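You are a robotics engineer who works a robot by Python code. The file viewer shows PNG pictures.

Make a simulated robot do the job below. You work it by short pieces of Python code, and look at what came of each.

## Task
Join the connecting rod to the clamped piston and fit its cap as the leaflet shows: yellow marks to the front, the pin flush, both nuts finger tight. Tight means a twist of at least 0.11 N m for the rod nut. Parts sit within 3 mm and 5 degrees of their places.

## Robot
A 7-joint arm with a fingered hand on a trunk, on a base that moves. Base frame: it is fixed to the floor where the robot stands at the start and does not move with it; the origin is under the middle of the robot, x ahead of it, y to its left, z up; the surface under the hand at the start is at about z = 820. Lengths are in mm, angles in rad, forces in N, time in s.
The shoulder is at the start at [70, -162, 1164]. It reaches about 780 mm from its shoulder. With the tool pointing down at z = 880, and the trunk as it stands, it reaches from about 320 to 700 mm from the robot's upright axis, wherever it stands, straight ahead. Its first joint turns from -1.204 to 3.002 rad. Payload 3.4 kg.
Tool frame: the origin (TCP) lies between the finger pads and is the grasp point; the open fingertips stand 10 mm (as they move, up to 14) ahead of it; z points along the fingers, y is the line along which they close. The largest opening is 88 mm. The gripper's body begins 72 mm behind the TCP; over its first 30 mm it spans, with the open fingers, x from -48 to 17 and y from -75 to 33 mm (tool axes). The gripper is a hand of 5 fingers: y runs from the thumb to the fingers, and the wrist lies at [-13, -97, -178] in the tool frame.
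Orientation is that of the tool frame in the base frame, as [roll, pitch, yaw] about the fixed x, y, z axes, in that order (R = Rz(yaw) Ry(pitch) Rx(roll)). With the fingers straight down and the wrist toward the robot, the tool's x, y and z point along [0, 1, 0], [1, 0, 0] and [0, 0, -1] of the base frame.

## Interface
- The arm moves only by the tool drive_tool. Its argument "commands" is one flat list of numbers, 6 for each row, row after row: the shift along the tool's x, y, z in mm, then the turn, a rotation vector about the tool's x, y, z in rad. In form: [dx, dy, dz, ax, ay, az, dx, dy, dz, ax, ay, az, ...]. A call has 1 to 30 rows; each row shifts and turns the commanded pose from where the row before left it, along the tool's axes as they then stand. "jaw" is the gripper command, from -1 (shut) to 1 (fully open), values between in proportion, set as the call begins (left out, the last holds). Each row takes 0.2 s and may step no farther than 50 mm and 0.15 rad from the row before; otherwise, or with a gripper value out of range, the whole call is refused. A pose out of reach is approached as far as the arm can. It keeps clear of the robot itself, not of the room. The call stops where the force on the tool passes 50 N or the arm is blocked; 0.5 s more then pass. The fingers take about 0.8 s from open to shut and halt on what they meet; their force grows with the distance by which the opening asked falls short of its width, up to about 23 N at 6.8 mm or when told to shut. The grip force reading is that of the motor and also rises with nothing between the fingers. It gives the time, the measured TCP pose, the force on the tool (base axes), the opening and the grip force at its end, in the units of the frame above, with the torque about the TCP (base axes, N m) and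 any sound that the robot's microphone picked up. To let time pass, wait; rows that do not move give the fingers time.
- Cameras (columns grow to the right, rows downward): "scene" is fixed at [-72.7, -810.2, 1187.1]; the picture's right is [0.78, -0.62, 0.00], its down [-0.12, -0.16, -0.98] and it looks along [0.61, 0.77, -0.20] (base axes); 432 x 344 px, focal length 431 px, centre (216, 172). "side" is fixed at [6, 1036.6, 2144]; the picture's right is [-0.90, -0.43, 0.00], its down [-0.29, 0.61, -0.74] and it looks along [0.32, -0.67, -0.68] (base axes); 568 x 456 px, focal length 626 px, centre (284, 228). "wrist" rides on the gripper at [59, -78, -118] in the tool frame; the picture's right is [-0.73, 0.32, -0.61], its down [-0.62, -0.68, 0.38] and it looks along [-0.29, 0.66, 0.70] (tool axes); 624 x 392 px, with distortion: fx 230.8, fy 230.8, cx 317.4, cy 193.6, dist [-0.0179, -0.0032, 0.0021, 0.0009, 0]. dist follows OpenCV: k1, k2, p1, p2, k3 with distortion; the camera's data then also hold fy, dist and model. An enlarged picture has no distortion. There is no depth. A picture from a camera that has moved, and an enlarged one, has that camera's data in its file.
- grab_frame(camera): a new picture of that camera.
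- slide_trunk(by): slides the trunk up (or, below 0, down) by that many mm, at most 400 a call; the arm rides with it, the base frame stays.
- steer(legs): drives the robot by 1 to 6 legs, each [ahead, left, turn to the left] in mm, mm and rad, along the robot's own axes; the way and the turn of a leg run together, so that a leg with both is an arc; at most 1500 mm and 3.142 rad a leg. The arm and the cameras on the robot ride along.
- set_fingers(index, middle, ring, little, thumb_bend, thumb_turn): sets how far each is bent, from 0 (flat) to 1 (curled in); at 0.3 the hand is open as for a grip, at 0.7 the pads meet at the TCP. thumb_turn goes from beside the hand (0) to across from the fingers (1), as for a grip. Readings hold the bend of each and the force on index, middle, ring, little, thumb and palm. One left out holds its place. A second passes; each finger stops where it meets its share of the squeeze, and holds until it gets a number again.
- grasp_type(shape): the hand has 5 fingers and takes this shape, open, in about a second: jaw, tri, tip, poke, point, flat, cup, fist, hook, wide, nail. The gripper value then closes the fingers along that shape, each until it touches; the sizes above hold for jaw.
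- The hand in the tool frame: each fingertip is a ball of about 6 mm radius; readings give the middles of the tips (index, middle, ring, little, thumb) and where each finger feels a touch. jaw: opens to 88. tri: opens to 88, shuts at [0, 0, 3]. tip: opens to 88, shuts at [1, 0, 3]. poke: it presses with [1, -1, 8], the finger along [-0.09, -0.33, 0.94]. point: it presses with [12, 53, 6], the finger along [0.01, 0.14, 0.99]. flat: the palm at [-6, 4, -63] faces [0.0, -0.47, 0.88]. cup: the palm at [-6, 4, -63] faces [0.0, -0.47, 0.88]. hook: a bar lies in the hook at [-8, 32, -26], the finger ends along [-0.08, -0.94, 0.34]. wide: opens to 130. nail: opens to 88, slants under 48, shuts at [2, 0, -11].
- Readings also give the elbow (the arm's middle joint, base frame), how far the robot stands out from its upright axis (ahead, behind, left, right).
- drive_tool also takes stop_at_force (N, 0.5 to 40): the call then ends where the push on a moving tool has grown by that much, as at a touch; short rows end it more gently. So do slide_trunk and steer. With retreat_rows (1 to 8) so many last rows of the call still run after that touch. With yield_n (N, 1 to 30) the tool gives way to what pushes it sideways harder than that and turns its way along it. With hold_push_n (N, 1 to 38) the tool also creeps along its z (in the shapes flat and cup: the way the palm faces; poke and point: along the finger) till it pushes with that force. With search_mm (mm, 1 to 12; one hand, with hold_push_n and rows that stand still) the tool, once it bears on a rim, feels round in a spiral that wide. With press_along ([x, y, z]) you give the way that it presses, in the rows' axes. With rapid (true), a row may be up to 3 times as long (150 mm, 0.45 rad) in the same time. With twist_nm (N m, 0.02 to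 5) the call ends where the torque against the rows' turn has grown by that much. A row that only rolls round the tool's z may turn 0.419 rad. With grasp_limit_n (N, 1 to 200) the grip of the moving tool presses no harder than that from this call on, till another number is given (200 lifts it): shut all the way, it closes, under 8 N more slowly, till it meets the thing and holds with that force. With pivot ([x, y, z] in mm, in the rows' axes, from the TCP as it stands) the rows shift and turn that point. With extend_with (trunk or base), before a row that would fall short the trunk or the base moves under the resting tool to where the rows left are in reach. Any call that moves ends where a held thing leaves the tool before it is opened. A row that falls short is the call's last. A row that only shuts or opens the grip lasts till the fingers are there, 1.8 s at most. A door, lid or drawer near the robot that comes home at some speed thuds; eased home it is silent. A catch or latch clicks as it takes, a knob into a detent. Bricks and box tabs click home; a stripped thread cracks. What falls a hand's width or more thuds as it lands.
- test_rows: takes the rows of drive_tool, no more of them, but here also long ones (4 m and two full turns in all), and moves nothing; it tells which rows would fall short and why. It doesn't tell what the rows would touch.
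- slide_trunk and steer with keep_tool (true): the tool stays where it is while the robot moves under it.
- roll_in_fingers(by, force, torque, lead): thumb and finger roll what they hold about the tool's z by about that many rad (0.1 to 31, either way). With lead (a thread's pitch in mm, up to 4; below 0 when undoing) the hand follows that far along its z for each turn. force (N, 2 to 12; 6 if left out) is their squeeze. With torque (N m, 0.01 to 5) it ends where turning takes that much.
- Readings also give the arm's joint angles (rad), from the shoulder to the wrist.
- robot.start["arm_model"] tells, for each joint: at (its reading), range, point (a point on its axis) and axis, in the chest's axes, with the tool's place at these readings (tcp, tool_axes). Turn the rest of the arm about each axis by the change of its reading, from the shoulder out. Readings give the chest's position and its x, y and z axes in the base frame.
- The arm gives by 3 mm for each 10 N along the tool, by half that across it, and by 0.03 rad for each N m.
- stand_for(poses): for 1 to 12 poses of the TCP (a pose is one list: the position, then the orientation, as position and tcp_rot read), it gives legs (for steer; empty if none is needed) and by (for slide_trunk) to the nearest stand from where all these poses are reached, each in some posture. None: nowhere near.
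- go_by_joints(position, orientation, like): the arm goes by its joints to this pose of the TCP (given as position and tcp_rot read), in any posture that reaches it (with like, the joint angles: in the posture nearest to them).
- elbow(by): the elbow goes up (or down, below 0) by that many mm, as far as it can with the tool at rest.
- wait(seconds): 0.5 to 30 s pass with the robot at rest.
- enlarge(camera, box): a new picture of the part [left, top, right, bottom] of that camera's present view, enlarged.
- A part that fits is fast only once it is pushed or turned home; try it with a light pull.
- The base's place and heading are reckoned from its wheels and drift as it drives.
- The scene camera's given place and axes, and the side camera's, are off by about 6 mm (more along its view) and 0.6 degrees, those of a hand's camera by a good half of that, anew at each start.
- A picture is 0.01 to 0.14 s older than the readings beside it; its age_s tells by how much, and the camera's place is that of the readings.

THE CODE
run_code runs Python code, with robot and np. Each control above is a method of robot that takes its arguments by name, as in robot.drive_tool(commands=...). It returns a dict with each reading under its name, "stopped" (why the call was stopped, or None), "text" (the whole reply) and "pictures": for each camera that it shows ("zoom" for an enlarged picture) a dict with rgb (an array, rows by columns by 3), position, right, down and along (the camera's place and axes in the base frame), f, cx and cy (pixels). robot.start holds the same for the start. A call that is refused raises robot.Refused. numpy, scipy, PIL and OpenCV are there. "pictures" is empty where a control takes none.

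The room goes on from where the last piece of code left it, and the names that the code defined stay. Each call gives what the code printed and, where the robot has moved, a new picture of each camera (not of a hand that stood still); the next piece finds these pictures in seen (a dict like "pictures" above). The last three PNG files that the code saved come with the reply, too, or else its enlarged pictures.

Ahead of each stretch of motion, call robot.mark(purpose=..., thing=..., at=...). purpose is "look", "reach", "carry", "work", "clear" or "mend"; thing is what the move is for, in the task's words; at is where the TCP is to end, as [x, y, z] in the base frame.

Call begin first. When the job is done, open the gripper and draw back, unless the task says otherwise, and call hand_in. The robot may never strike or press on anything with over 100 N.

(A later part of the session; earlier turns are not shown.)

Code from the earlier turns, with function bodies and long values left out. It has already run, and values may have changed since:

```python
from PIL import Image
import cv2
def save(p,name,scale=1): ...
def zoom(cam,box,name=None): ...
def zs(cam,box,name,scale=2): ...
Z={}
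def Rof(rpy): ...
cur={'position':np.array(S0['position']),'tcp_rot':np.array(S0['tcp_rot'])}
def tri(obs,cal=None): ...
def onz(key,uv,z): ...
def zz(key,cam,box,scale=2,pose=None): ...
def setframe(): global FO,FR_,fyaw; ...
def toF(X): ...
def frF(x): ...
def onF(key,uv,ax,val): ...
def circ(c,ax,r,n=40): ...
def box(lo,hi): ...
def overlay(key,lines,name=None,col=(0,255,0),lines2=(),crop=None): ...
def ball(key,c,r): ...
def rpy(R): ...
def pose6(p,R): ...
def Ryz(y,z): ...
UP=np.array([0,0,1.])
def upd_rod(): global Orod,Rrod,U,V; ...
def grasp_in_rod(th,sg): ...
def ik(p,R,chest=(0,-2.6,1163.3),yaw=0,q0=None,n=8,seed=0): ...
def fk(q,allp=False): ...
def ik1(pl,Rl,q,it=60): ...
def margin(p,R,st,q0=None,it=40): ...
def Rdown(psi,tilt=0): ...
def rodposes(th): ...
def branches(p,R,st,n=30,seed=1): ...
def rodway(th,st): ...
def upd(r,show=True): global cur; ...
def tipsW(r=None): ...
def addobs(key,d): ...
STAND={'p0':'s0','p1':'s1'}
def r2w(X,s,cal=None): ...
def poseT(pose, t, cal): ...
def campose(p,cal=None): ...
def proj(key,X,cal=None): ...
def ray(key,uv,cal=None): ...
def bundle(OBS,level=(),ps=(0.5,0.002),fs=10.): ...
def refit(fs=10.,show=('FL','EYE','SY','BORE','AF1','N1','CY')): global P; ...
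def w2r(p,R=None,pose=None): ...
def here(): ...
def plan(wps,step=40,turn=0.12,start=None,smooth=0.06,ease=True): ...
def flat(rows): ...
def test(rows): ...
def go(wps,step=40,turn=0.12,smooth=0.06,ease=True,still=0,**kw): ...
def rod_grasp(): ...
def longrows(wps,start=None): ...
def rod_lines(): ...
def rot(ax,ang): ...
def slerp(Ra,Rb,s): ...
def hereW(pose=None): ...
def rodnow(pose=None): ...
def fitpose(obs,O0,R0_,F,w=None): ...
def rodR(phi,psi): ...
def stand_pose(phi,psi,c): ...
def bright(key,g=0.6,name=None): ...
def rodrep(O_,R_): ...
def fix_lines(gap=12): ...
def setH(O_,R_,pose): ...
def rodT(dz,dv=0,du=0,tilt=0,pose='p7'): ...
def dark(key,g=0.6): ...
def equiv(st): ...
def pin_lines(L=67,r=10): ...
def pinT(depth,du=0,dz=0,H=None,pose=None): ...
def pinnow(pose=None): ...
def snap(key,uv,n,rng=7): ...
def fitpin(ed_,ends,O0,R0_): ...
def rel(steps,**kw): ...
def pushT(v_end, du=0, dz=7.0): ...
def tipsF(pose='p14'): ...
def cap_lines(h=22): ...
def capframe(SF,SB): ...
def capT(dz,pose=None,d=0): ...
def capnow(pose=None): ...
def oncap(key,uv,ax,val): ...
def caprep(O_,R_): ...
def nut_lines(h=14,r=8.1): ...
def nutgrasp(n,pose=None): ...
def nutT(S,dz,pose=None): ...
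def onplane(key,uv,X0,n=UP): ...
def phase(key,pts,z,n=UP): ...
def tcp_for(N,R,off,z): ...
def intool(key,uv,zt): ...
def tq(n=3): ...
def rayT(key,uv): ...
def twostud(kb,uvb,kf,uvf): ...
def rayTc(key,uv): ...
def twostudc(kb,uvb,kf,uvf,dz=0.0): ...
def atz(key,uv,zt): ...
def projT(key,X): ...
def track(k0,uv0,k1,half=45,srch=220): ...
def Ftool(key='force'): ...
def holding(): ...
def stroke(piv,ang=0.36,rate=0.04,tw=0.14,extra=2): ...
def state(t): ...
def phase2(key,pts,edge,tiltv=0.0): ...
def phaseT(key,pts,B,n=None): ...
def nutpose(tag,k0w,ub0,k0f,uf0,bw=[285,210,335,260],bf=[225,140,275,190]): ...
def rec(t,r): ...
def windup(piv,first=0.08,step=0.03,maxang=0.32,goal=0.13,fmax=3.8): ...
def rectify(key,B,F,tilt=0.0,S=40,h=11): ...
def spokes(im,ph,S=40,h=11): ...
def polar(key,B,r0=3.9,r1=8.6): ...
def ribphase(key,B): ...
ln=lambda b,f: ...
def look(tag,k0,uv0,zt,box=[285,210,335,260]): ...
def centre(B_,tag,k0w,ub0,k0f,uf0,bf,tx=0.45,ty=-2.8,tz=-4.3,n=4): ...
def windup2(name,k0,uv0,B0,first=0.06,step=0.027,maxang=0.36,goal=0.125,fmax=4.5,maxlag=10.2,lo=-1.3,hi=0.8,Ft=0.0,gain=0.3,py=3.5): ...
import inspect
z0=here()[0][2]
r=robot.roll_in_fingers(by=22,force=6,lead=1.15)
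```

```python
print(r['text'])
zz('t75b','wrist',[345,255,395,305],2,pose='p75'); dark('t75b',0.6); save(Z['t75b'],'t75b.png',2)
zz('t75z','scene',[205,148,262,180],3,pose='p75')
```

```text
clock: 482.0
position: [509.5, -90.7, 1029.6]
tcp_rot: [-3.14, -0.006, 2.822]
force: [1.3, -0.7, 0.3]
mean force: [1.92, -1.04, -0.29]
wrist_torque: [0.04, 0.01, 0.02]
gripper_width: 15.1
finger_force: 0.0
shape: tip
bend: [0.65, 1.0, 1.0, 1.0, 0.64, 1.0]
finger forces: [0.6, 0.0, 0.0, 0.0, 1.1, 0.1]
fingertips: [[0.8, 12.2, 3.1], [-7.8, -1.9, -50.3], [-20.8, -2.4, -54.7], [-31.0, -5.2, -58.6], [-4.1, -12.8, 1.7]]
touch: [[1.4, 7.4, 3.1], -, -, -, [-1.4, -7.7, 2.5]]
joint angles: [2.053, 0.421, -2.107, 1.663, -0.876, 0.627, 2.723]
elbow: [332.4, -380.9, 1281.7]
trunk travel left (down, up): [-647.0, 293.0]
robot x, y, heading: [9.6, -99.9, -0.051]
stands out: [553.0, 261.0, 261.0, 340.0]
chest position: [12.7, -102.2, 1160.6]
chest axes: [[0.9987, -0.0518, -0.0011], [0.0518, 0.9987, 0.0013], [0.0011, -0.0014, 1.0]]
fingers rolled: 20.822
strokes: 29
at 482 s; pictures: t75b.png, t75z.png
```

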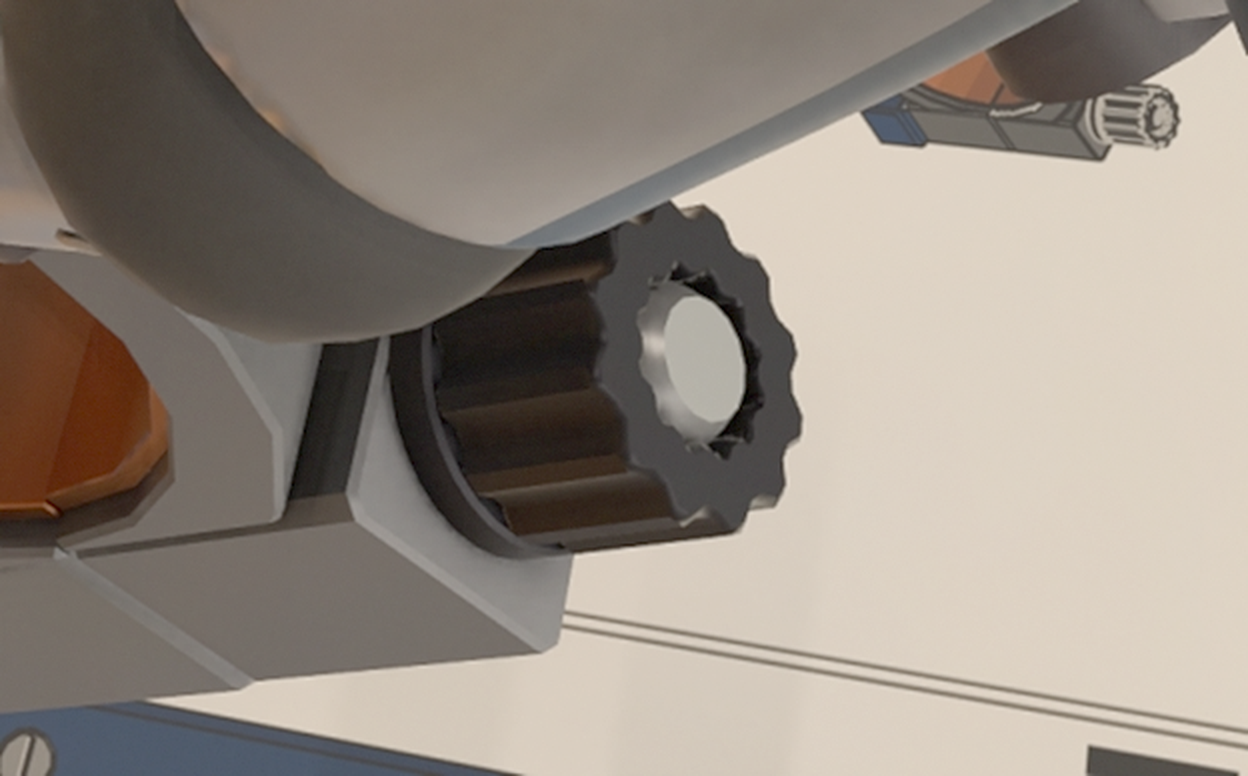

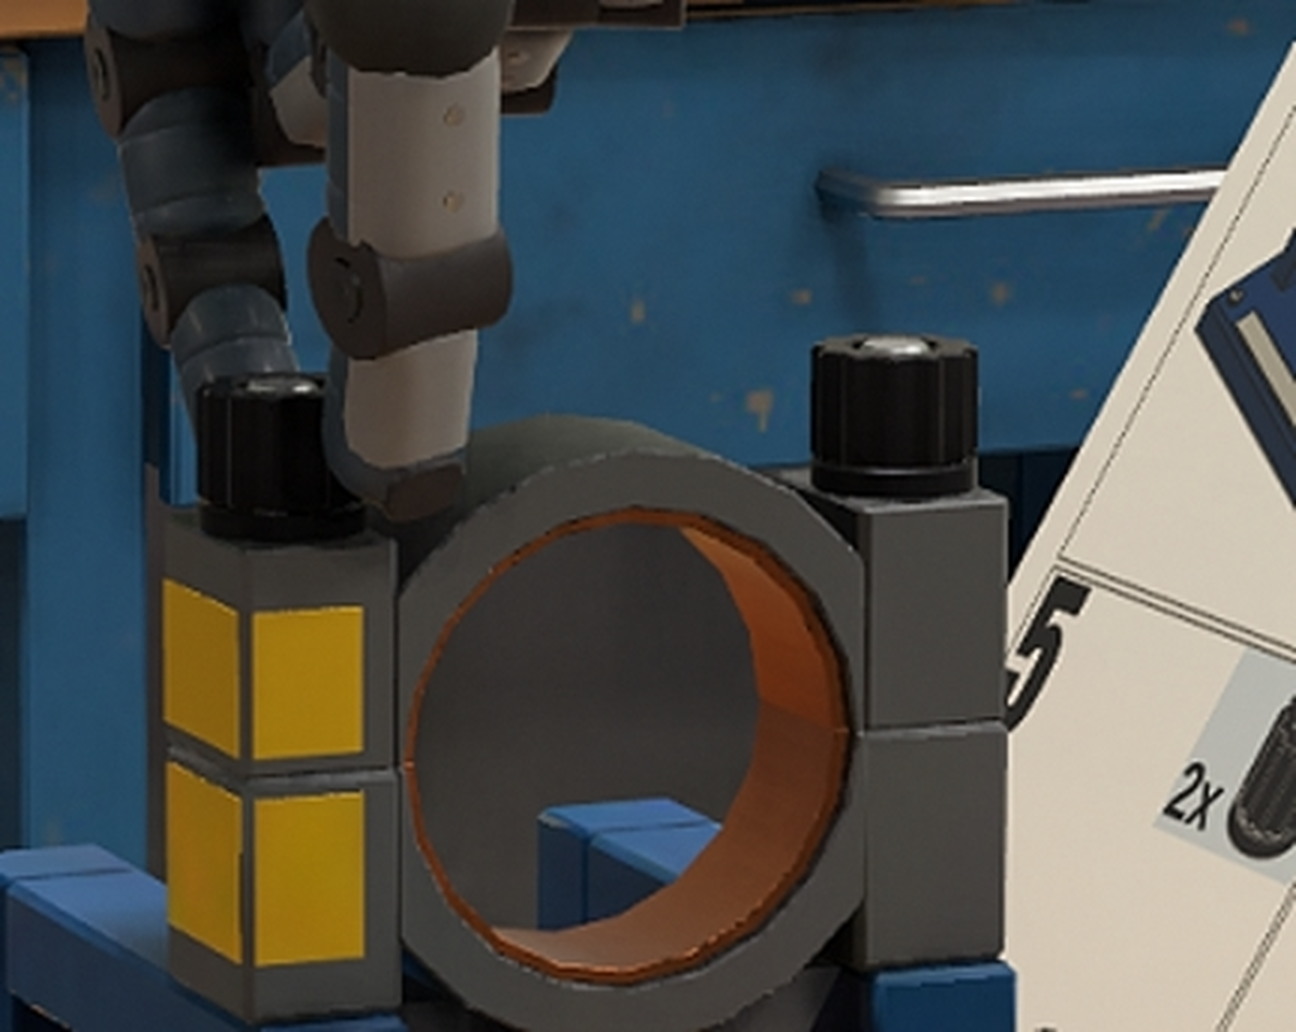

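```python
Ff=atz('t75w',(690,329),-3); print('front stud in tool',Ff)
p0,R0_=here()
robot.mark(purpose='reach',thing='second rod nut',at=[float(x) for x in p0])
rows=[[0,0,-1,0,0,0],[0,0,-3,0,0,0],[0,0,-7,0,0,-0.04],[0,0,-7,0,0,-0.09],[0,0,-4,0,0,-0.09],[0,0,0,0,0,-0.04]]
upd(robot.drive_tool(commands=flat(np.array(rows,float)),jaw=-0.35,grasp_limit_n=200)); state('lifted')
upd(robot.grasp_type(shape='tri')); print(cur['fingertips'],cur['bend'],cur['gripper_width'],cur["joints allow a turn about the tool's z of"] if "joints allow a turn about the tool's z of" in cur else '')
STAND['p76']='s2'
zz('t76s','scene',[190,120,262,185],3,pose='p76'); zz('t76d','side',[262,190,322,240],2,pose='p76')
```

```text
front stud in tool [ 1.57  -0.147 -3.   ]
{'stopped': None, 'clock': 483.5, 'position': [509.8, -91.8, 1051.7], 'tcp_rot': [3.14, -0.009, 3.082], 'force': [0.4, -0.2, -0.1], 'wrist_torque': [0.0, 0.01, -0.02], 'gripper_width': 30.1, 'finger_force': 0.0}
lifted clk 483.5 stop None Tz -0.02 Ft [-0.4 -0.2  0.1] yaw 3.082 ff 0.0 0.0 tips [1.7, 19.8, 3.1] [-0.6, -20.7, 2.7] touch None None
{'stopped': None, 'clock': 484.4, 'position': [509.6, -91.6, 1051.6], 'tcp_rot': [-3.141, -0.009, 3.082], 'force': [0.1, -0.1, 0.0], 'wrist_torque': [-0.02, -0.03, 0.02], 'gripper_width': 81.2, 'finger_force': 0.1}
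[[6.5, 47.1, 2.3], [-8.1, 46.0, 4.0], [-21.4, -6.0, -47.0], [-30.1, -7.0, -52.1], [0.2, -50.4, 0.5]] [0.32, 0.33, 0.95, 0.96, 0.33, 0.99] 81.2
at 485 s; pictures: scene, wrist, side, t76s.png, t76d.png
```

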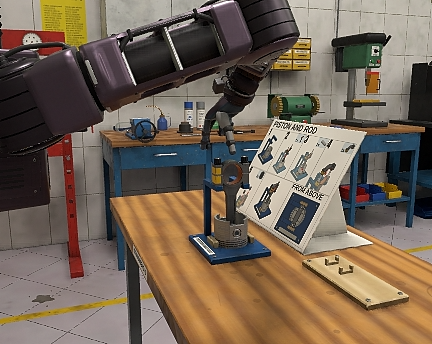

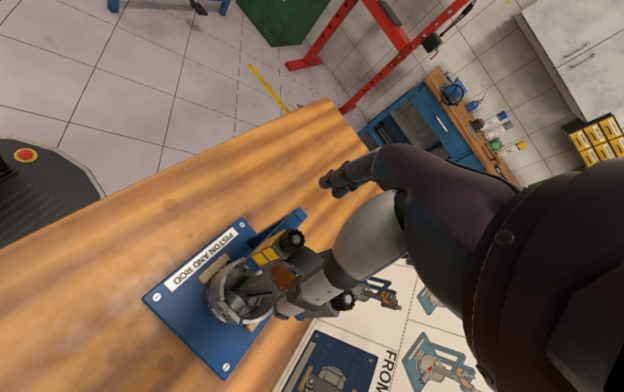

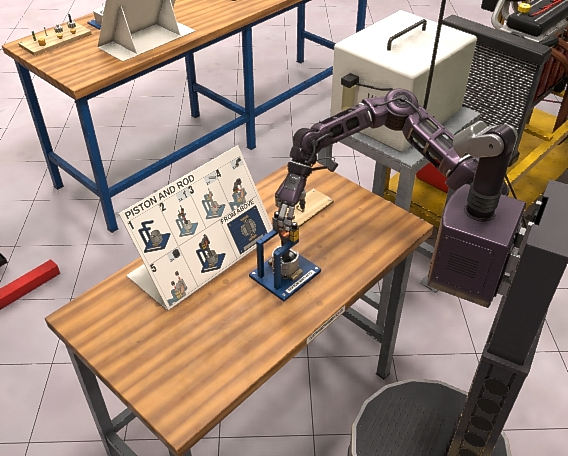

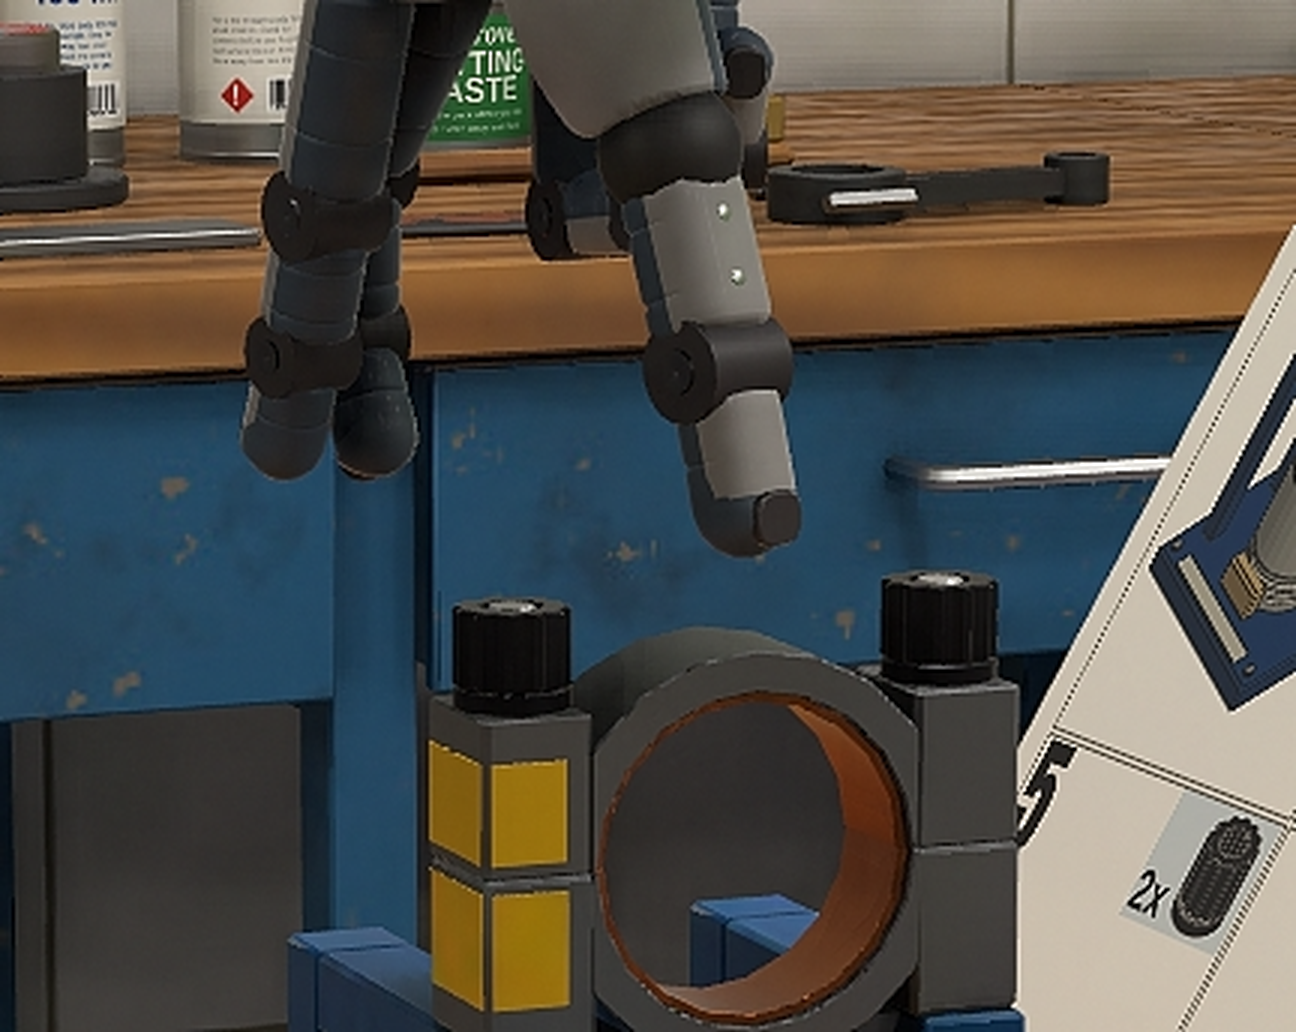

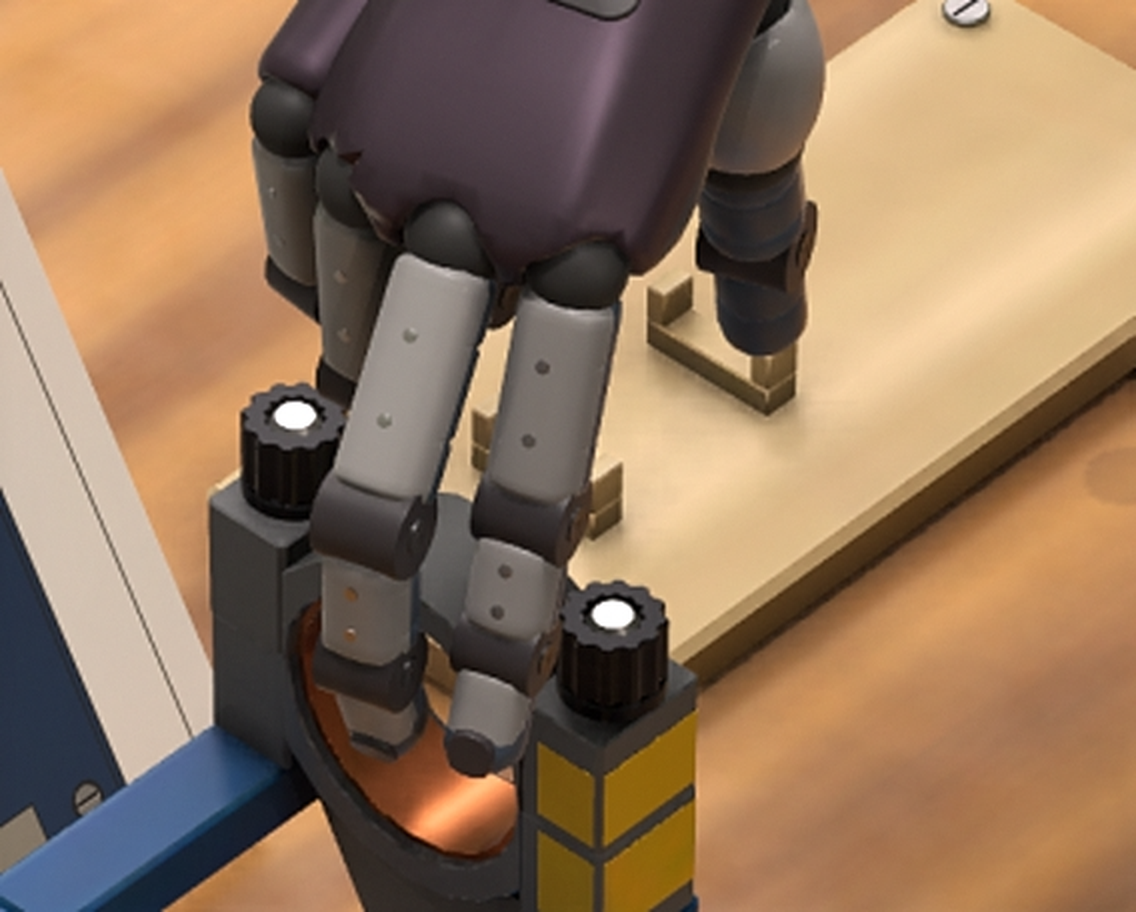

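```python
zz('t76w','wrist',[268,215,318,265],2,pose='p76'); dark('t76w',0.6); save(Z['t76w'],'t76w.png',2)
zz('t76b','wrist',[322,275,372,325],2,pose='p76'); dark('t76b',0.6); save(Z['t76b'],'t76b.png',2)
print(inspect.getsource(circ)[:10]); print(tri({'t76s':(512,607),'t76d':(613,613)}),tri({'t76s':(939,579),'t76d':(295,415)}))
```

```text
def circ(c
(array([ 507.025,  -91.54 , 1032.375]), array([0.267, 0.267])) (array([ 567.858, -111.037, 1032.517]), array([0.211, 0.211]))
at 489 s; pictures: t76w.png, t76b.png
```

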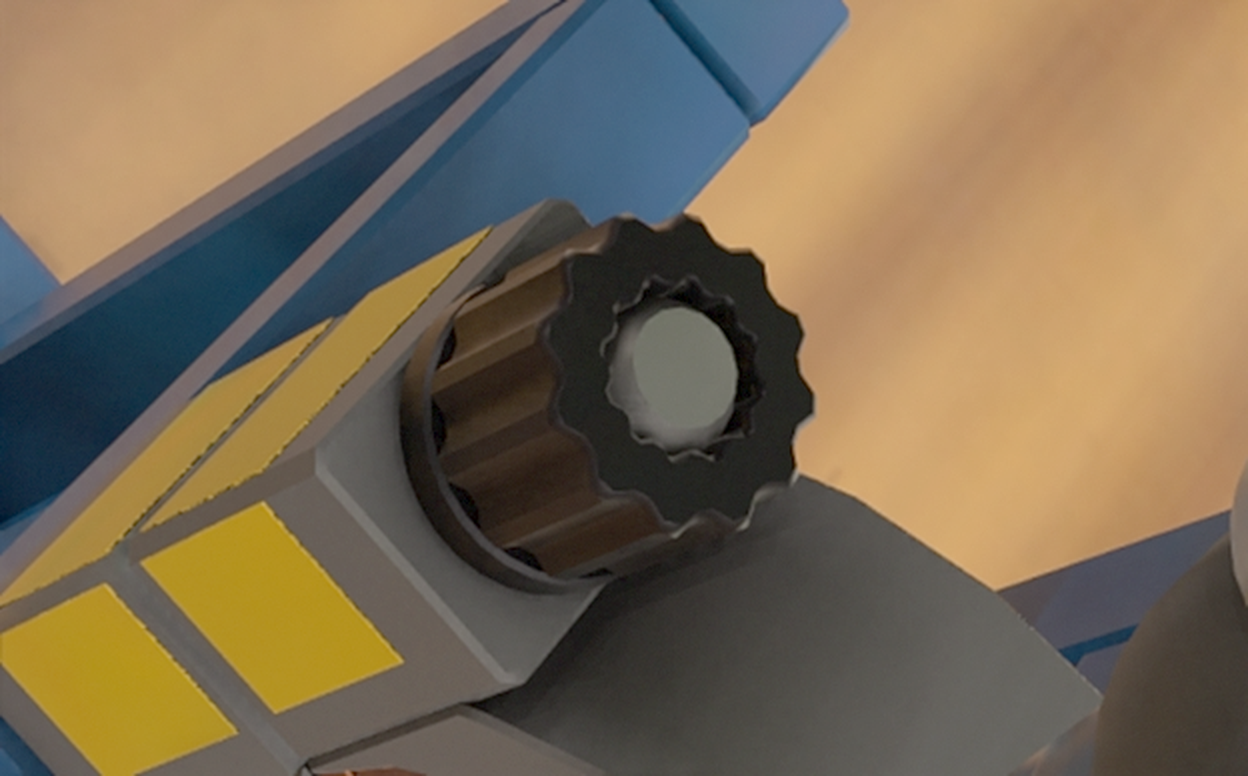

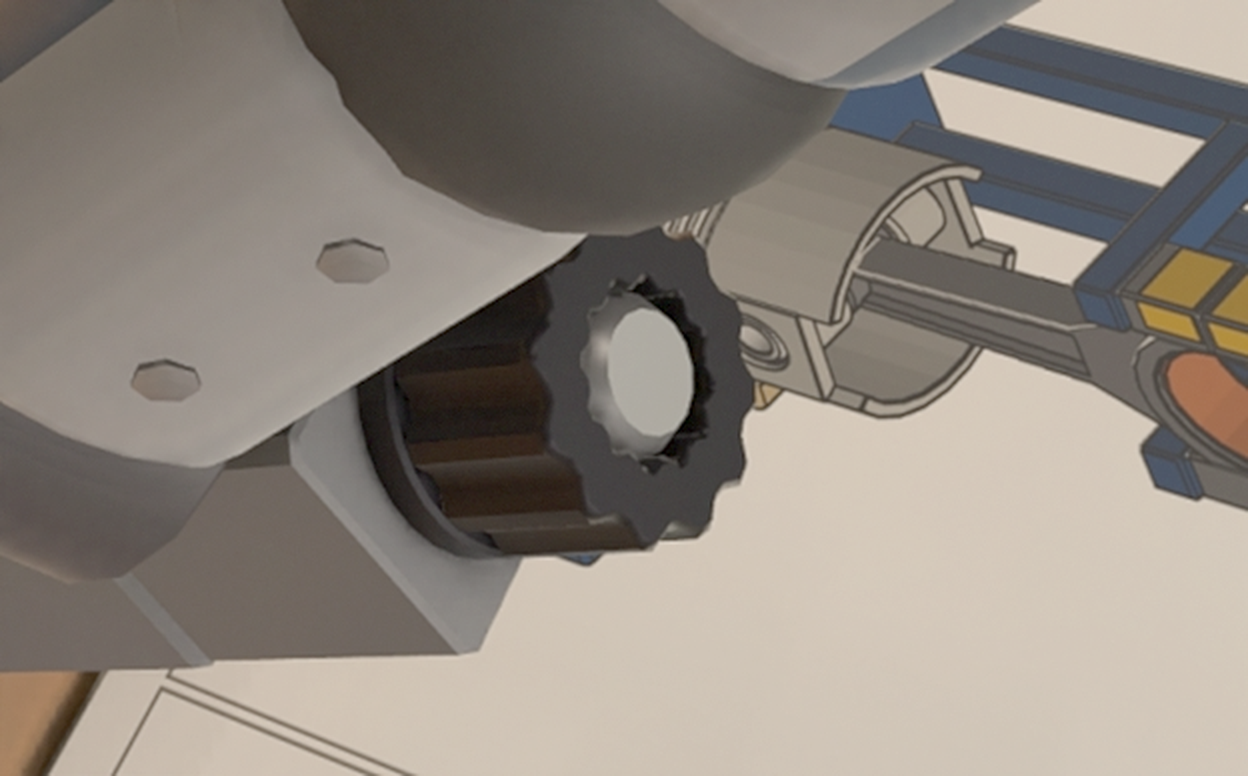

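```python
N_,O_2=twostudc('t76w',(685.5,368),'t76b',(650.5,372)); print(N_,O_2)
def phF(k,N,O): return round((ribphase(k,N)[0][2]-np.degrees(np.arctan2(*(N-O)[1::-1])))%30,1)
print('front phase',ribphase('t76w',N_),phF('t76w',N_,O_2))
d=N_-np.array([-0.5,-0.5,-3.8]); print(d)
w=np.array([0.1,0.2,0.3,0.25,0.15]); wl=np.array([0.4,0.4,0.2,0,0])
rows=np.array([[d[0]*b*0.85,d[1]*b*0.85,d[2]*a,0,-0.009*b*0,0] for a,b in zip(w,wl)])
upd(robot.drive_tool(commands=flat(rows),jaw=-0.36)); print(cur['fingertips'],cur['finger forces'])
STAND['p77']='s2'
zz('t77s','scene',[201,138,235,170],3,pose='p77'); zz('t77d','side',[279,205,309,232],2,pose='p77'); zz('t77w','wrist',[285,210,335,260],2,pose='p77'); dark('t77w',0.6); save(Z['t77w'],'t77w.png',2)
```

```text
[ 1.431  0.353 19.644] [-60.534 -15.649  19.096]
front phase ([np.float64(8.9), np.float64(8.2), np.float64(8.5)], [np.float64(1.24), np.float64(1.12)]) 24.0
[ 1.931  0.853 23.444]
{'stopped': None, 'clock': 492.0, 'position': [508.7, -89.6, 1028.8], 'tcp_rot': [-3.141, -0.009, 3.082], 'force': [0.3, 0.2, -0.1], 'wrist_torque': [0.0, 0.02, 0.0], 'gripper_width': 29.3, 'finger_force': 0.0}
[[7.7, 17.9, 2.5], [-7.1, 18.9, 2.6], [-21.3, -5.6, -46.5], [-30.1, -7.0, -52.1], [1.0, -17.2, 0.5]] [0.0, 0.0, 0.0, 0.0, 0.0, 0.0]
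at 492 s; pictures: scene, wrist, side, t77s.png, t77d.png, t77w.png
```

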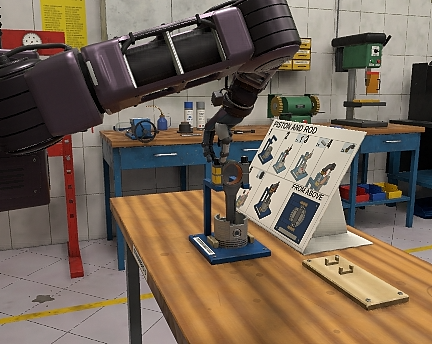

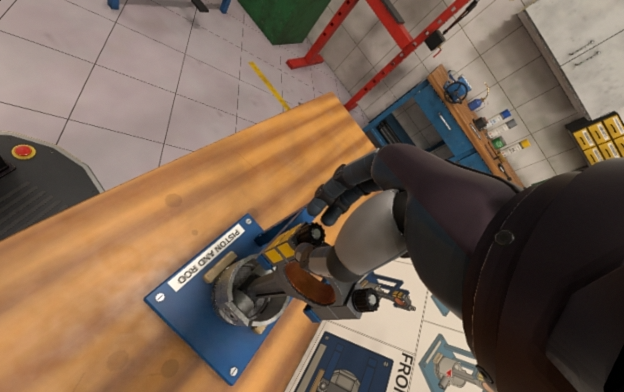

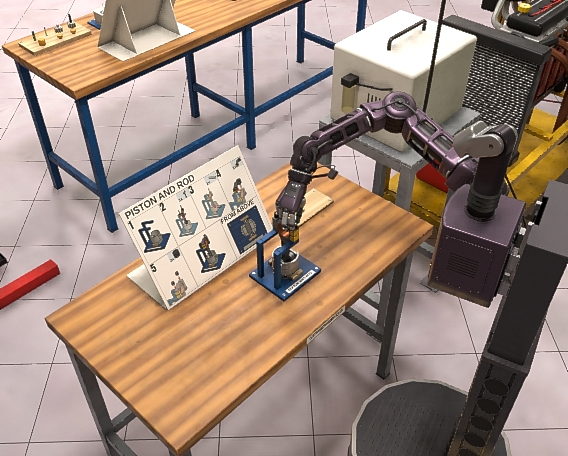

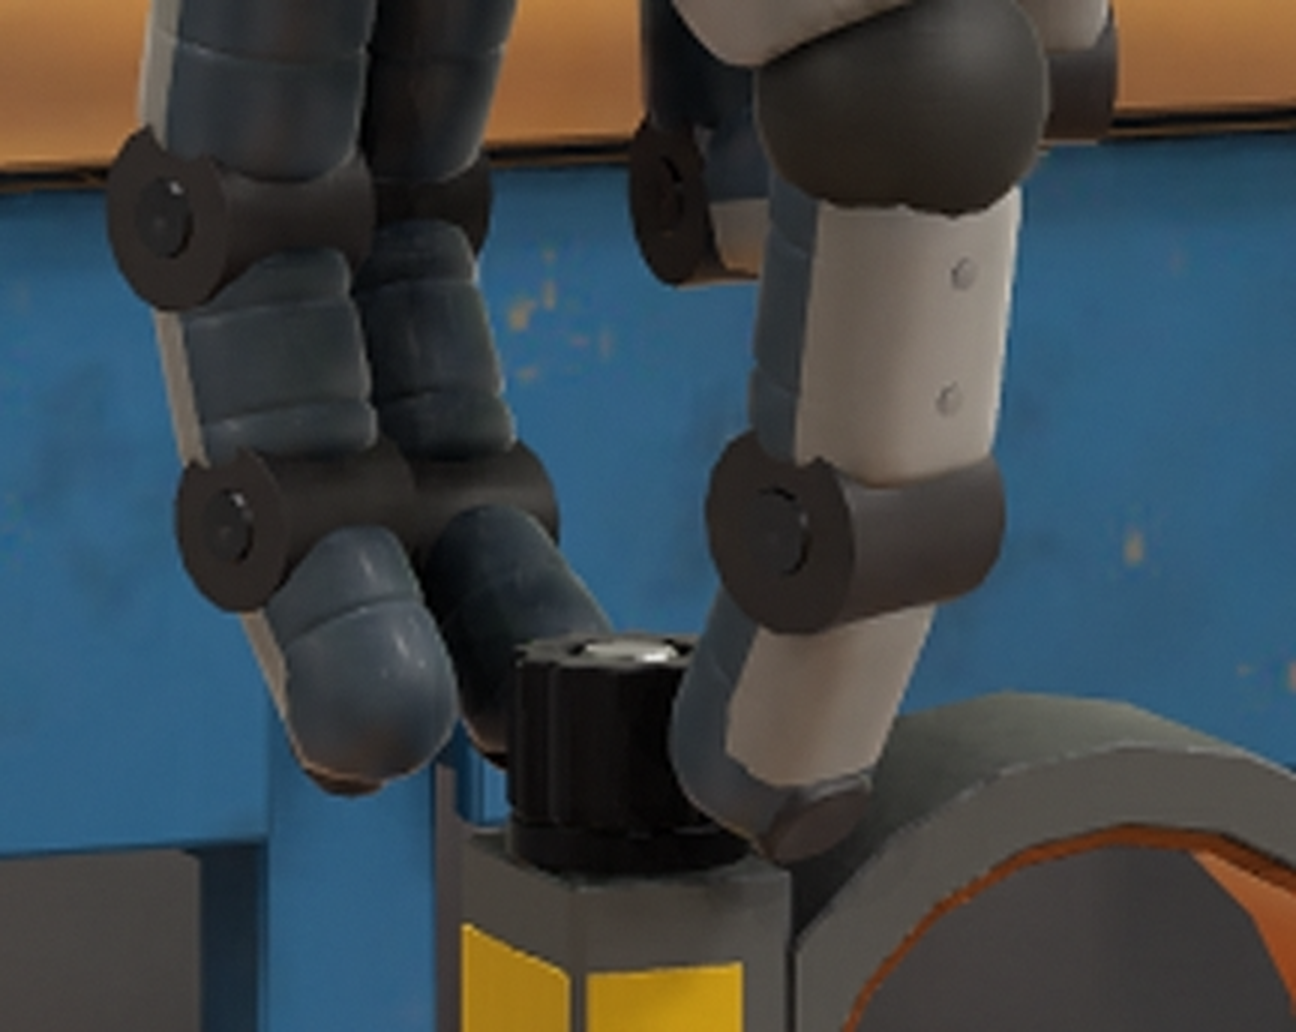

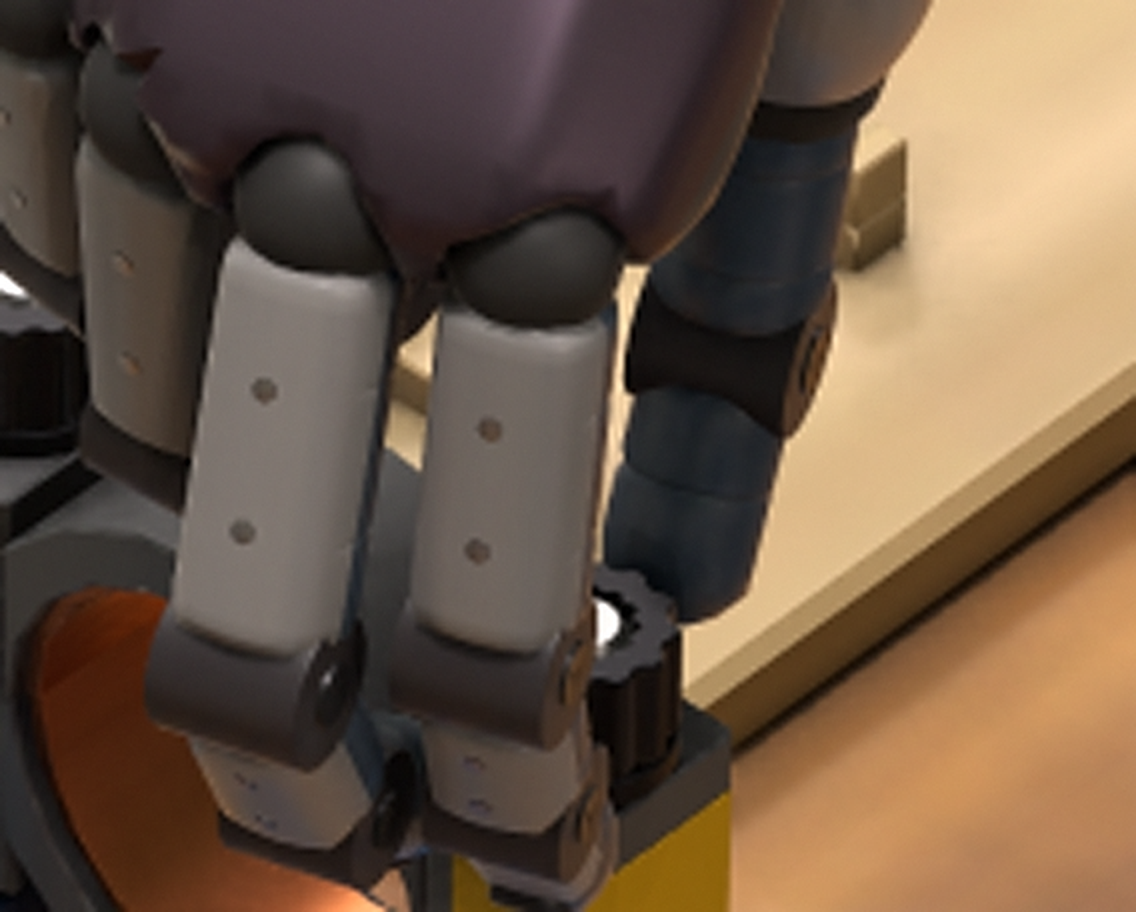

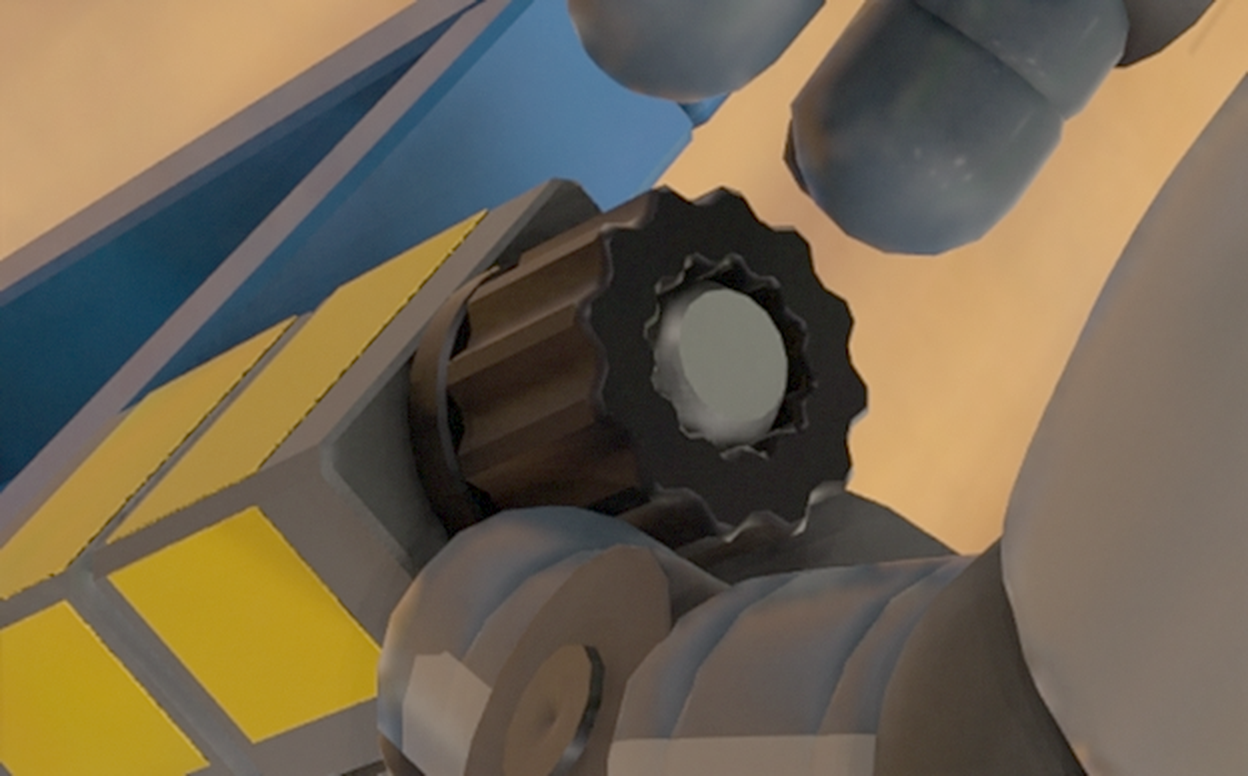

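```python
zz('t77b','wrist',[345,272,395,322],2,pose='p77'); dark('t77b',0.6); save(Z['t77b'],'t77b.png',2)
ub,q=track('t76b',(650.5,372),'t77b',half=35); print(ub,q)
N_,O_2=twostudc('t77w',(733,353),'t77b',ub); print(N_,O_2,phF('t77w',N_,O_2))
zz('t77x','wrist',[280,195,350,265],2,pose='p77'); dark('t77x',0.6); save(Z['t77x'],'t77x.png',2)
for nm,t_ in zip('imrlt',cur['fingertips']):
    if nm in 'imt': print(nm,projT('t77x',np.array(t_,float)).round(0))
```

```text
(np.float32(670.3), np.float32(425.4)) 0.94
[-0.187 -0.919 -4.225] [-62.148 -16.934  -4.774] 24.0
i [[589. 156.]]
m [[749. 275.]]
t [[494. 649.]]
at 492 s; pictures: t77b.png, t77x.png
```

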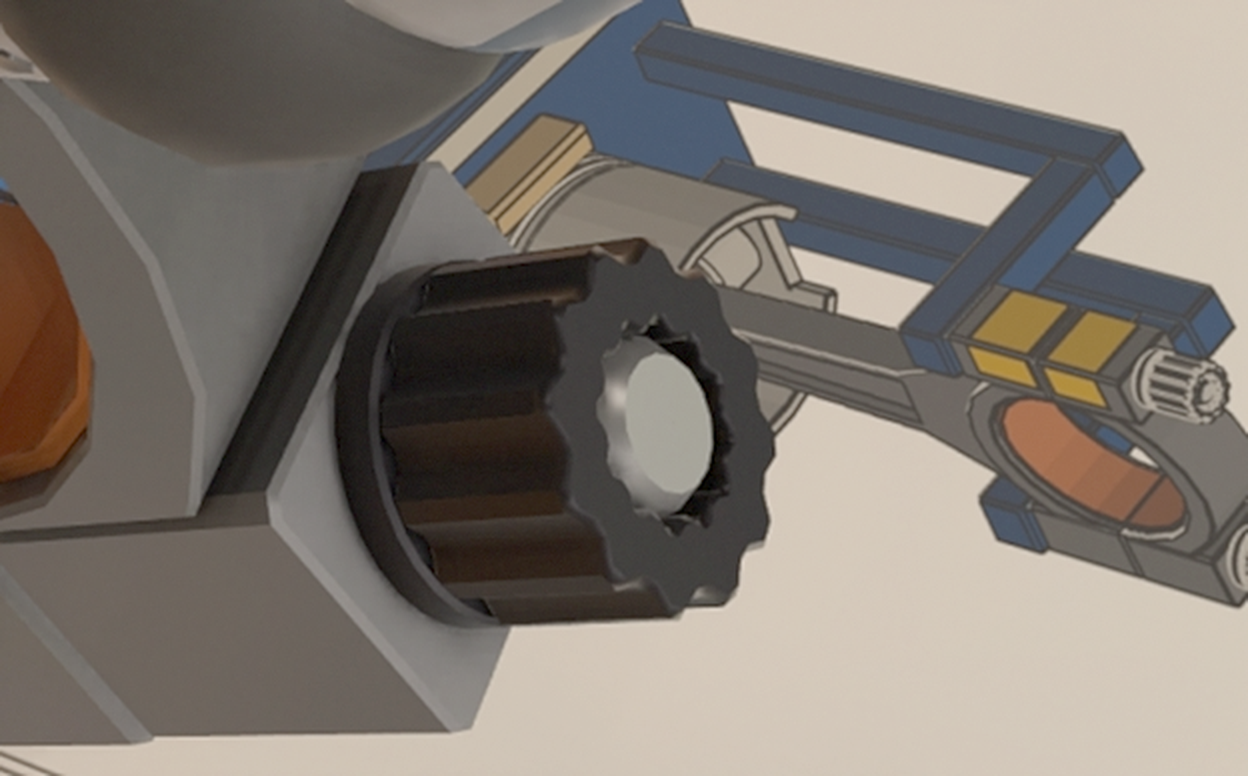

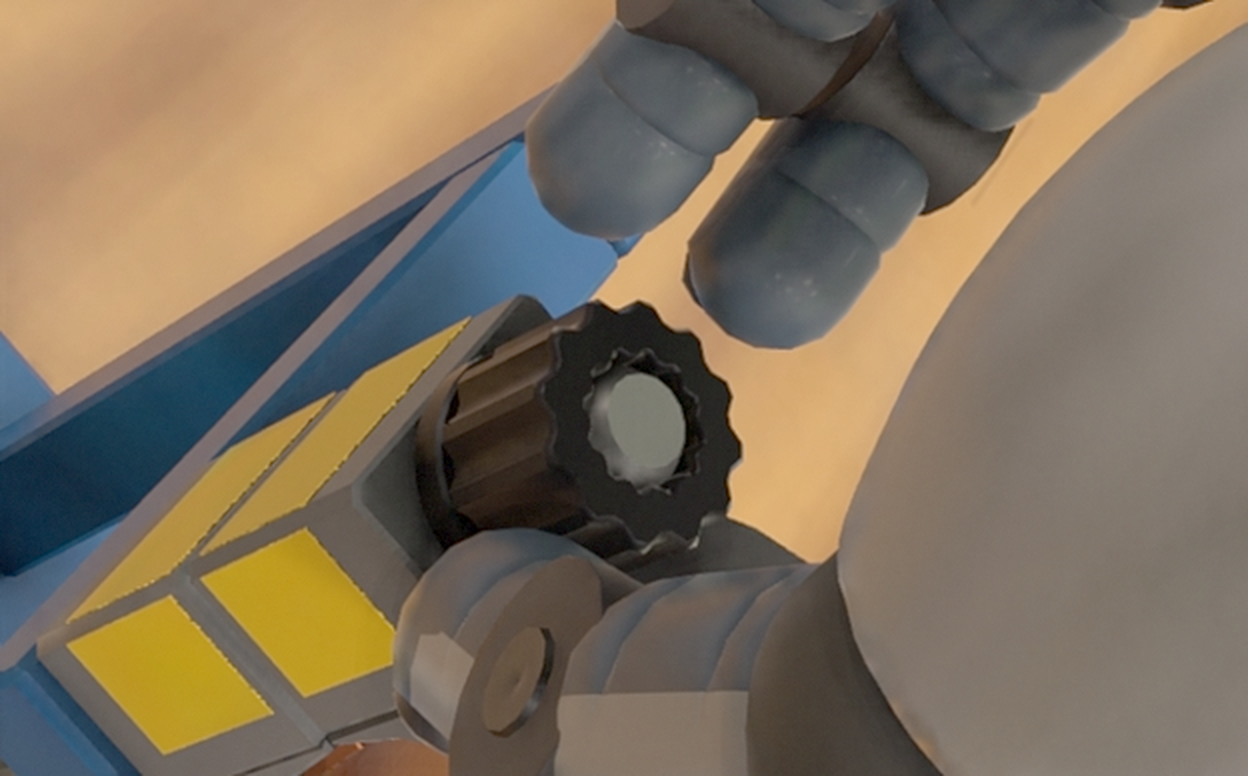

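```python
def hold3():
    f=cur['finger forces']; t=cur['fingertips']
    return f[4]>8 and f[0]+f[1]>8 and (t[0][1]+t[1][1])/2-t[4][1]>13 and abs(t[4][0])<5
TL={}
def windup3(name,k0,uv0,N0,maxang=0.6,goal=0.145,fmax=6,dy=0.0,py=2.0,openj=-0.36,soft=True):
    keys=[]; H=[]; TL[name]=H
    def obs(t,r):
        upd(r,show=False); tag='%s_%d'%(name,len(keys)); keys.append(tag)
        B,ph,q,uv=look(tag,k0,uv0,N0[2]); F=Ftool('force'); f=cur['finger forces']; tp=cur['fingertips']
        H.append(dict(t=t,Tz=cur['wrist_torque'][2],F=F,B=B,ph=ph,q=q,yaw=cur['tcp_rot'][2],cur=dict(cur)))
        print('%-9s t%.1f yaw %.3f Tz %.2f F %s nut %s ph %.1f q%.2f ff %.1f %.1f %.1f'%(t,cur['clock'],cur['tcp_rot'][2],H[-1]['Tz'],F,B[:2].round(1),ph,q,f[0],f[1],f[4]),tp[0],tp[1],tp[4],cur['stopped'] or '')
        return H[-1]
    if soft:
        h=obs('soft',robot.drive_tool(commands=[0,dy,0,0,0,0]+[0,0,0,0,0,0]*2,jaw=-1,grasp_limit_n=8))
        f=cur['finger forces']; ok=f[4]>3 and f[0]+f[1]>3 and abs(h['F'][0])<fmax
    else: ok=True
    if ok:
        h=obs('hard',robot.drive_tool(commands=[0,0,0,0,0,0]*3,jaw=-1,grasp_limit_n=200)); ok=hold3() and abs(h['F'][0])<fmax and min(cur['finger forces'][:2])>3
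    x0=h['B'][0]; tot=0; n0=len(H)
    while ok and tot<maxang:
        Tm=np.mean([g['Tz'] for g in H[-2:]]); a=0.07 if Tm<0.05 else 0.035; n=int(np.ceil(a/0.036))
        Fm=np.mean([g['F'] for g in H[-2:]],0); dd=np.clip(0.2*np.sign(Fm)*np.maximum(np.abs(Fm)-1.5,0),-0.5,0.5)
        h=obs('turn %.2f'%(tot+a),robot.drive_tool(commands=[dd[0]/n,dd[1]/n,0,0,0,a/n]*n,pivot=[float(h['B'][0]),float(h['B'][1])+py,0])); tot+=a
        ok=hold3() and abs(h['F'][0])<fmax and (h['q']<0.6 or abs(h['B'][0]-x0)<2.0)
        if len(H)-n0>=3 and np.mean([g['Tz'] for g in H[-3:]])>=goal: print('REACHED'); break
    if hold3() and ok and np.mean([g['Tz'] for g in H[-2:]])>0.09:
        tz=[]
        for i in range(3):
            upd(robot.wait(seconds=0.5),show=False); tz.append(cur['wrist_torque'][2])
            if not hold3(): break
        print('held',tz,Ftool('mean force'))
    t=cur['fingertips']
    if (t[0][1]+t[1][1])/2-t[4][1]>11:
        upd(robot.drive_tool(commands=[0,0,-0.05,0,0,0]*3,jaw=openj,stop_at_force=10),show=False); state('opened')
    else: print('LOST')
    ims=[cv2.resize(np.asarray(Z[k]['rgb'])[:,130:530],None,fx=0.8,fy=0.8) for k in keys[-12:]]
    while len(ims)%4: ims.append(ims[0]*0)
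    Image.fromarray(np.vstack([np.hstack(ims[i:i+4]) for i in range(0,len(ims),4)])).save('seq.png')
    return tot
robot.mark(purpose='work',thing='second rod nut',at=[float(x) for x in here()[0]])
tot=windup3('C','t77w',(733,353),N_,dy=-1.2)
```

```text
soft      t493.3 yaw 3.082 Tz -0.04 F [ 0.1 -0.2  0.2] nut [-0.   0.6] ph 7.8 q0.99 ff 3.4 3.2 6.7 [6.9, 8.8, 2.5] [-7.3, 9.6, 3.2] [0.2, -12.3, 1.6] 
hard      t494.1 yaw 3.080 Tz -0.05 F [-3.4 -1.4 -0.5] nut [1.3 0.6] ph 4.9 q0.96 ff 9.3 15.9 22.2 [10.8, 7.7, 3.0] [-4.4, 10.1, 3.5] [0.4, -11.1, 2.9] 
turn 0.07 t495.0 yaw 3.016 Tz 0.02 F [ -0.9 -11.1   0.2] nut [ 10.7 -13.5] ph 10.4 q0.75 ff 0.0 0.1 14.2 [7.0, -0.4, -1.0] [-10.5, 0.4, -2.5] [1.2, 0.4, -0.8] 
LOST
at 495 s; pictures: scene, wrist, side, seq.png
```

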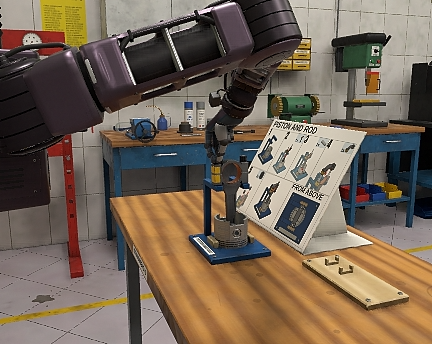

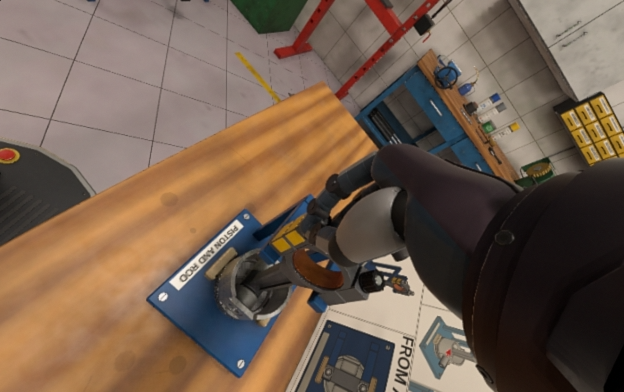

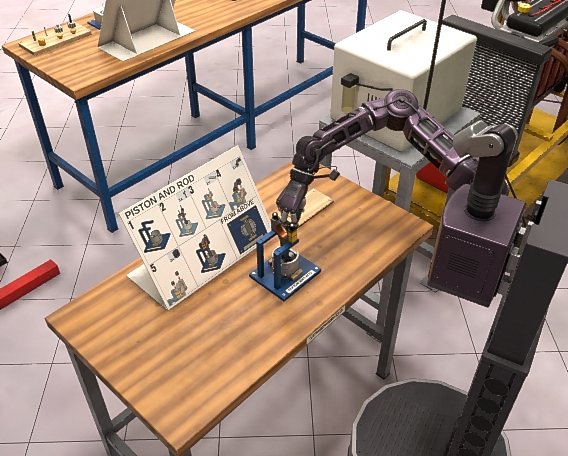

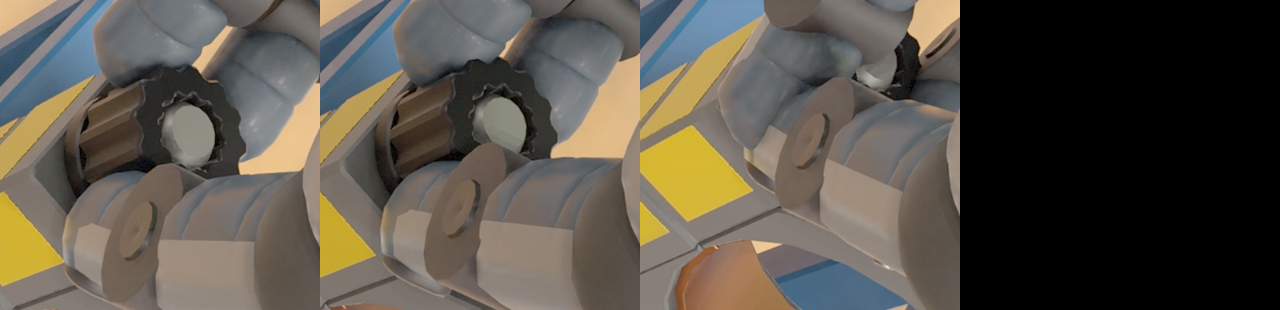

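```python
print(cur['text'])
STAND['p78']='s2'
zz('t78s','scene',[195,135,262,195],3,pose='p78'); zz('t78d','side',[270,200,315,245],2,pose='p78'); zz('t78w','wrist',[270,190,350,270],2,pose='p78'); dark('t78w',0.6); save(Z['t78w'],'t78w.png',2)
```

```text
clock: 495.0
position: [509.1, -97.1, 1027.0]
tcp_rot: [3.14, -0.007, 3.016]
force: [-0.5, -11.1, -0.2]
wrist_torque: [0.03, 0.01, 0.02]
gripper_width: 5.6
finger_force: 23.0
shape: tri
bend: [0.74, 0.73, 1.0, 1.0, 0.69, 1.0]
finger forces: [0.0, 0.1, 0.0, 0.0, 14.2, 0.1]
fingertips: [[7.0, -0.4, -1.0], [-10.5, 0.4, -2.5], [-20.5, -3.9, -54.2], [-31.6, -5.2, -59.7], [1.2, 0.4, -0.8]]
touch: [-, -, -, -, [2.6, 2.9, -0.5]]
joint angles: [1.95, 0.438, -1.988, 1.574, -0.813, 0.789, 2.459]
elbow: [340.8, -387.5, 1254.9]
joints allow a turn about the tool's z of: [0.524, -0.698]
trunk travel left (down, up): [-647.0, 293.0]
robot x, y, heading: [9.6, -100.0, -0.051]
stands out: [556.0, 261.0, 261.0, 346.0]
chest position: [13.0, -105.0, 1159.8]
chest axes: [[0.9986, -0.0526, -0.0018], [0.0526, 0.9986, 0.003], [0.0016, -0.0031, 1.0]]
at 495 s; pictures: t78s.png, t78d.png, t78w.png
```

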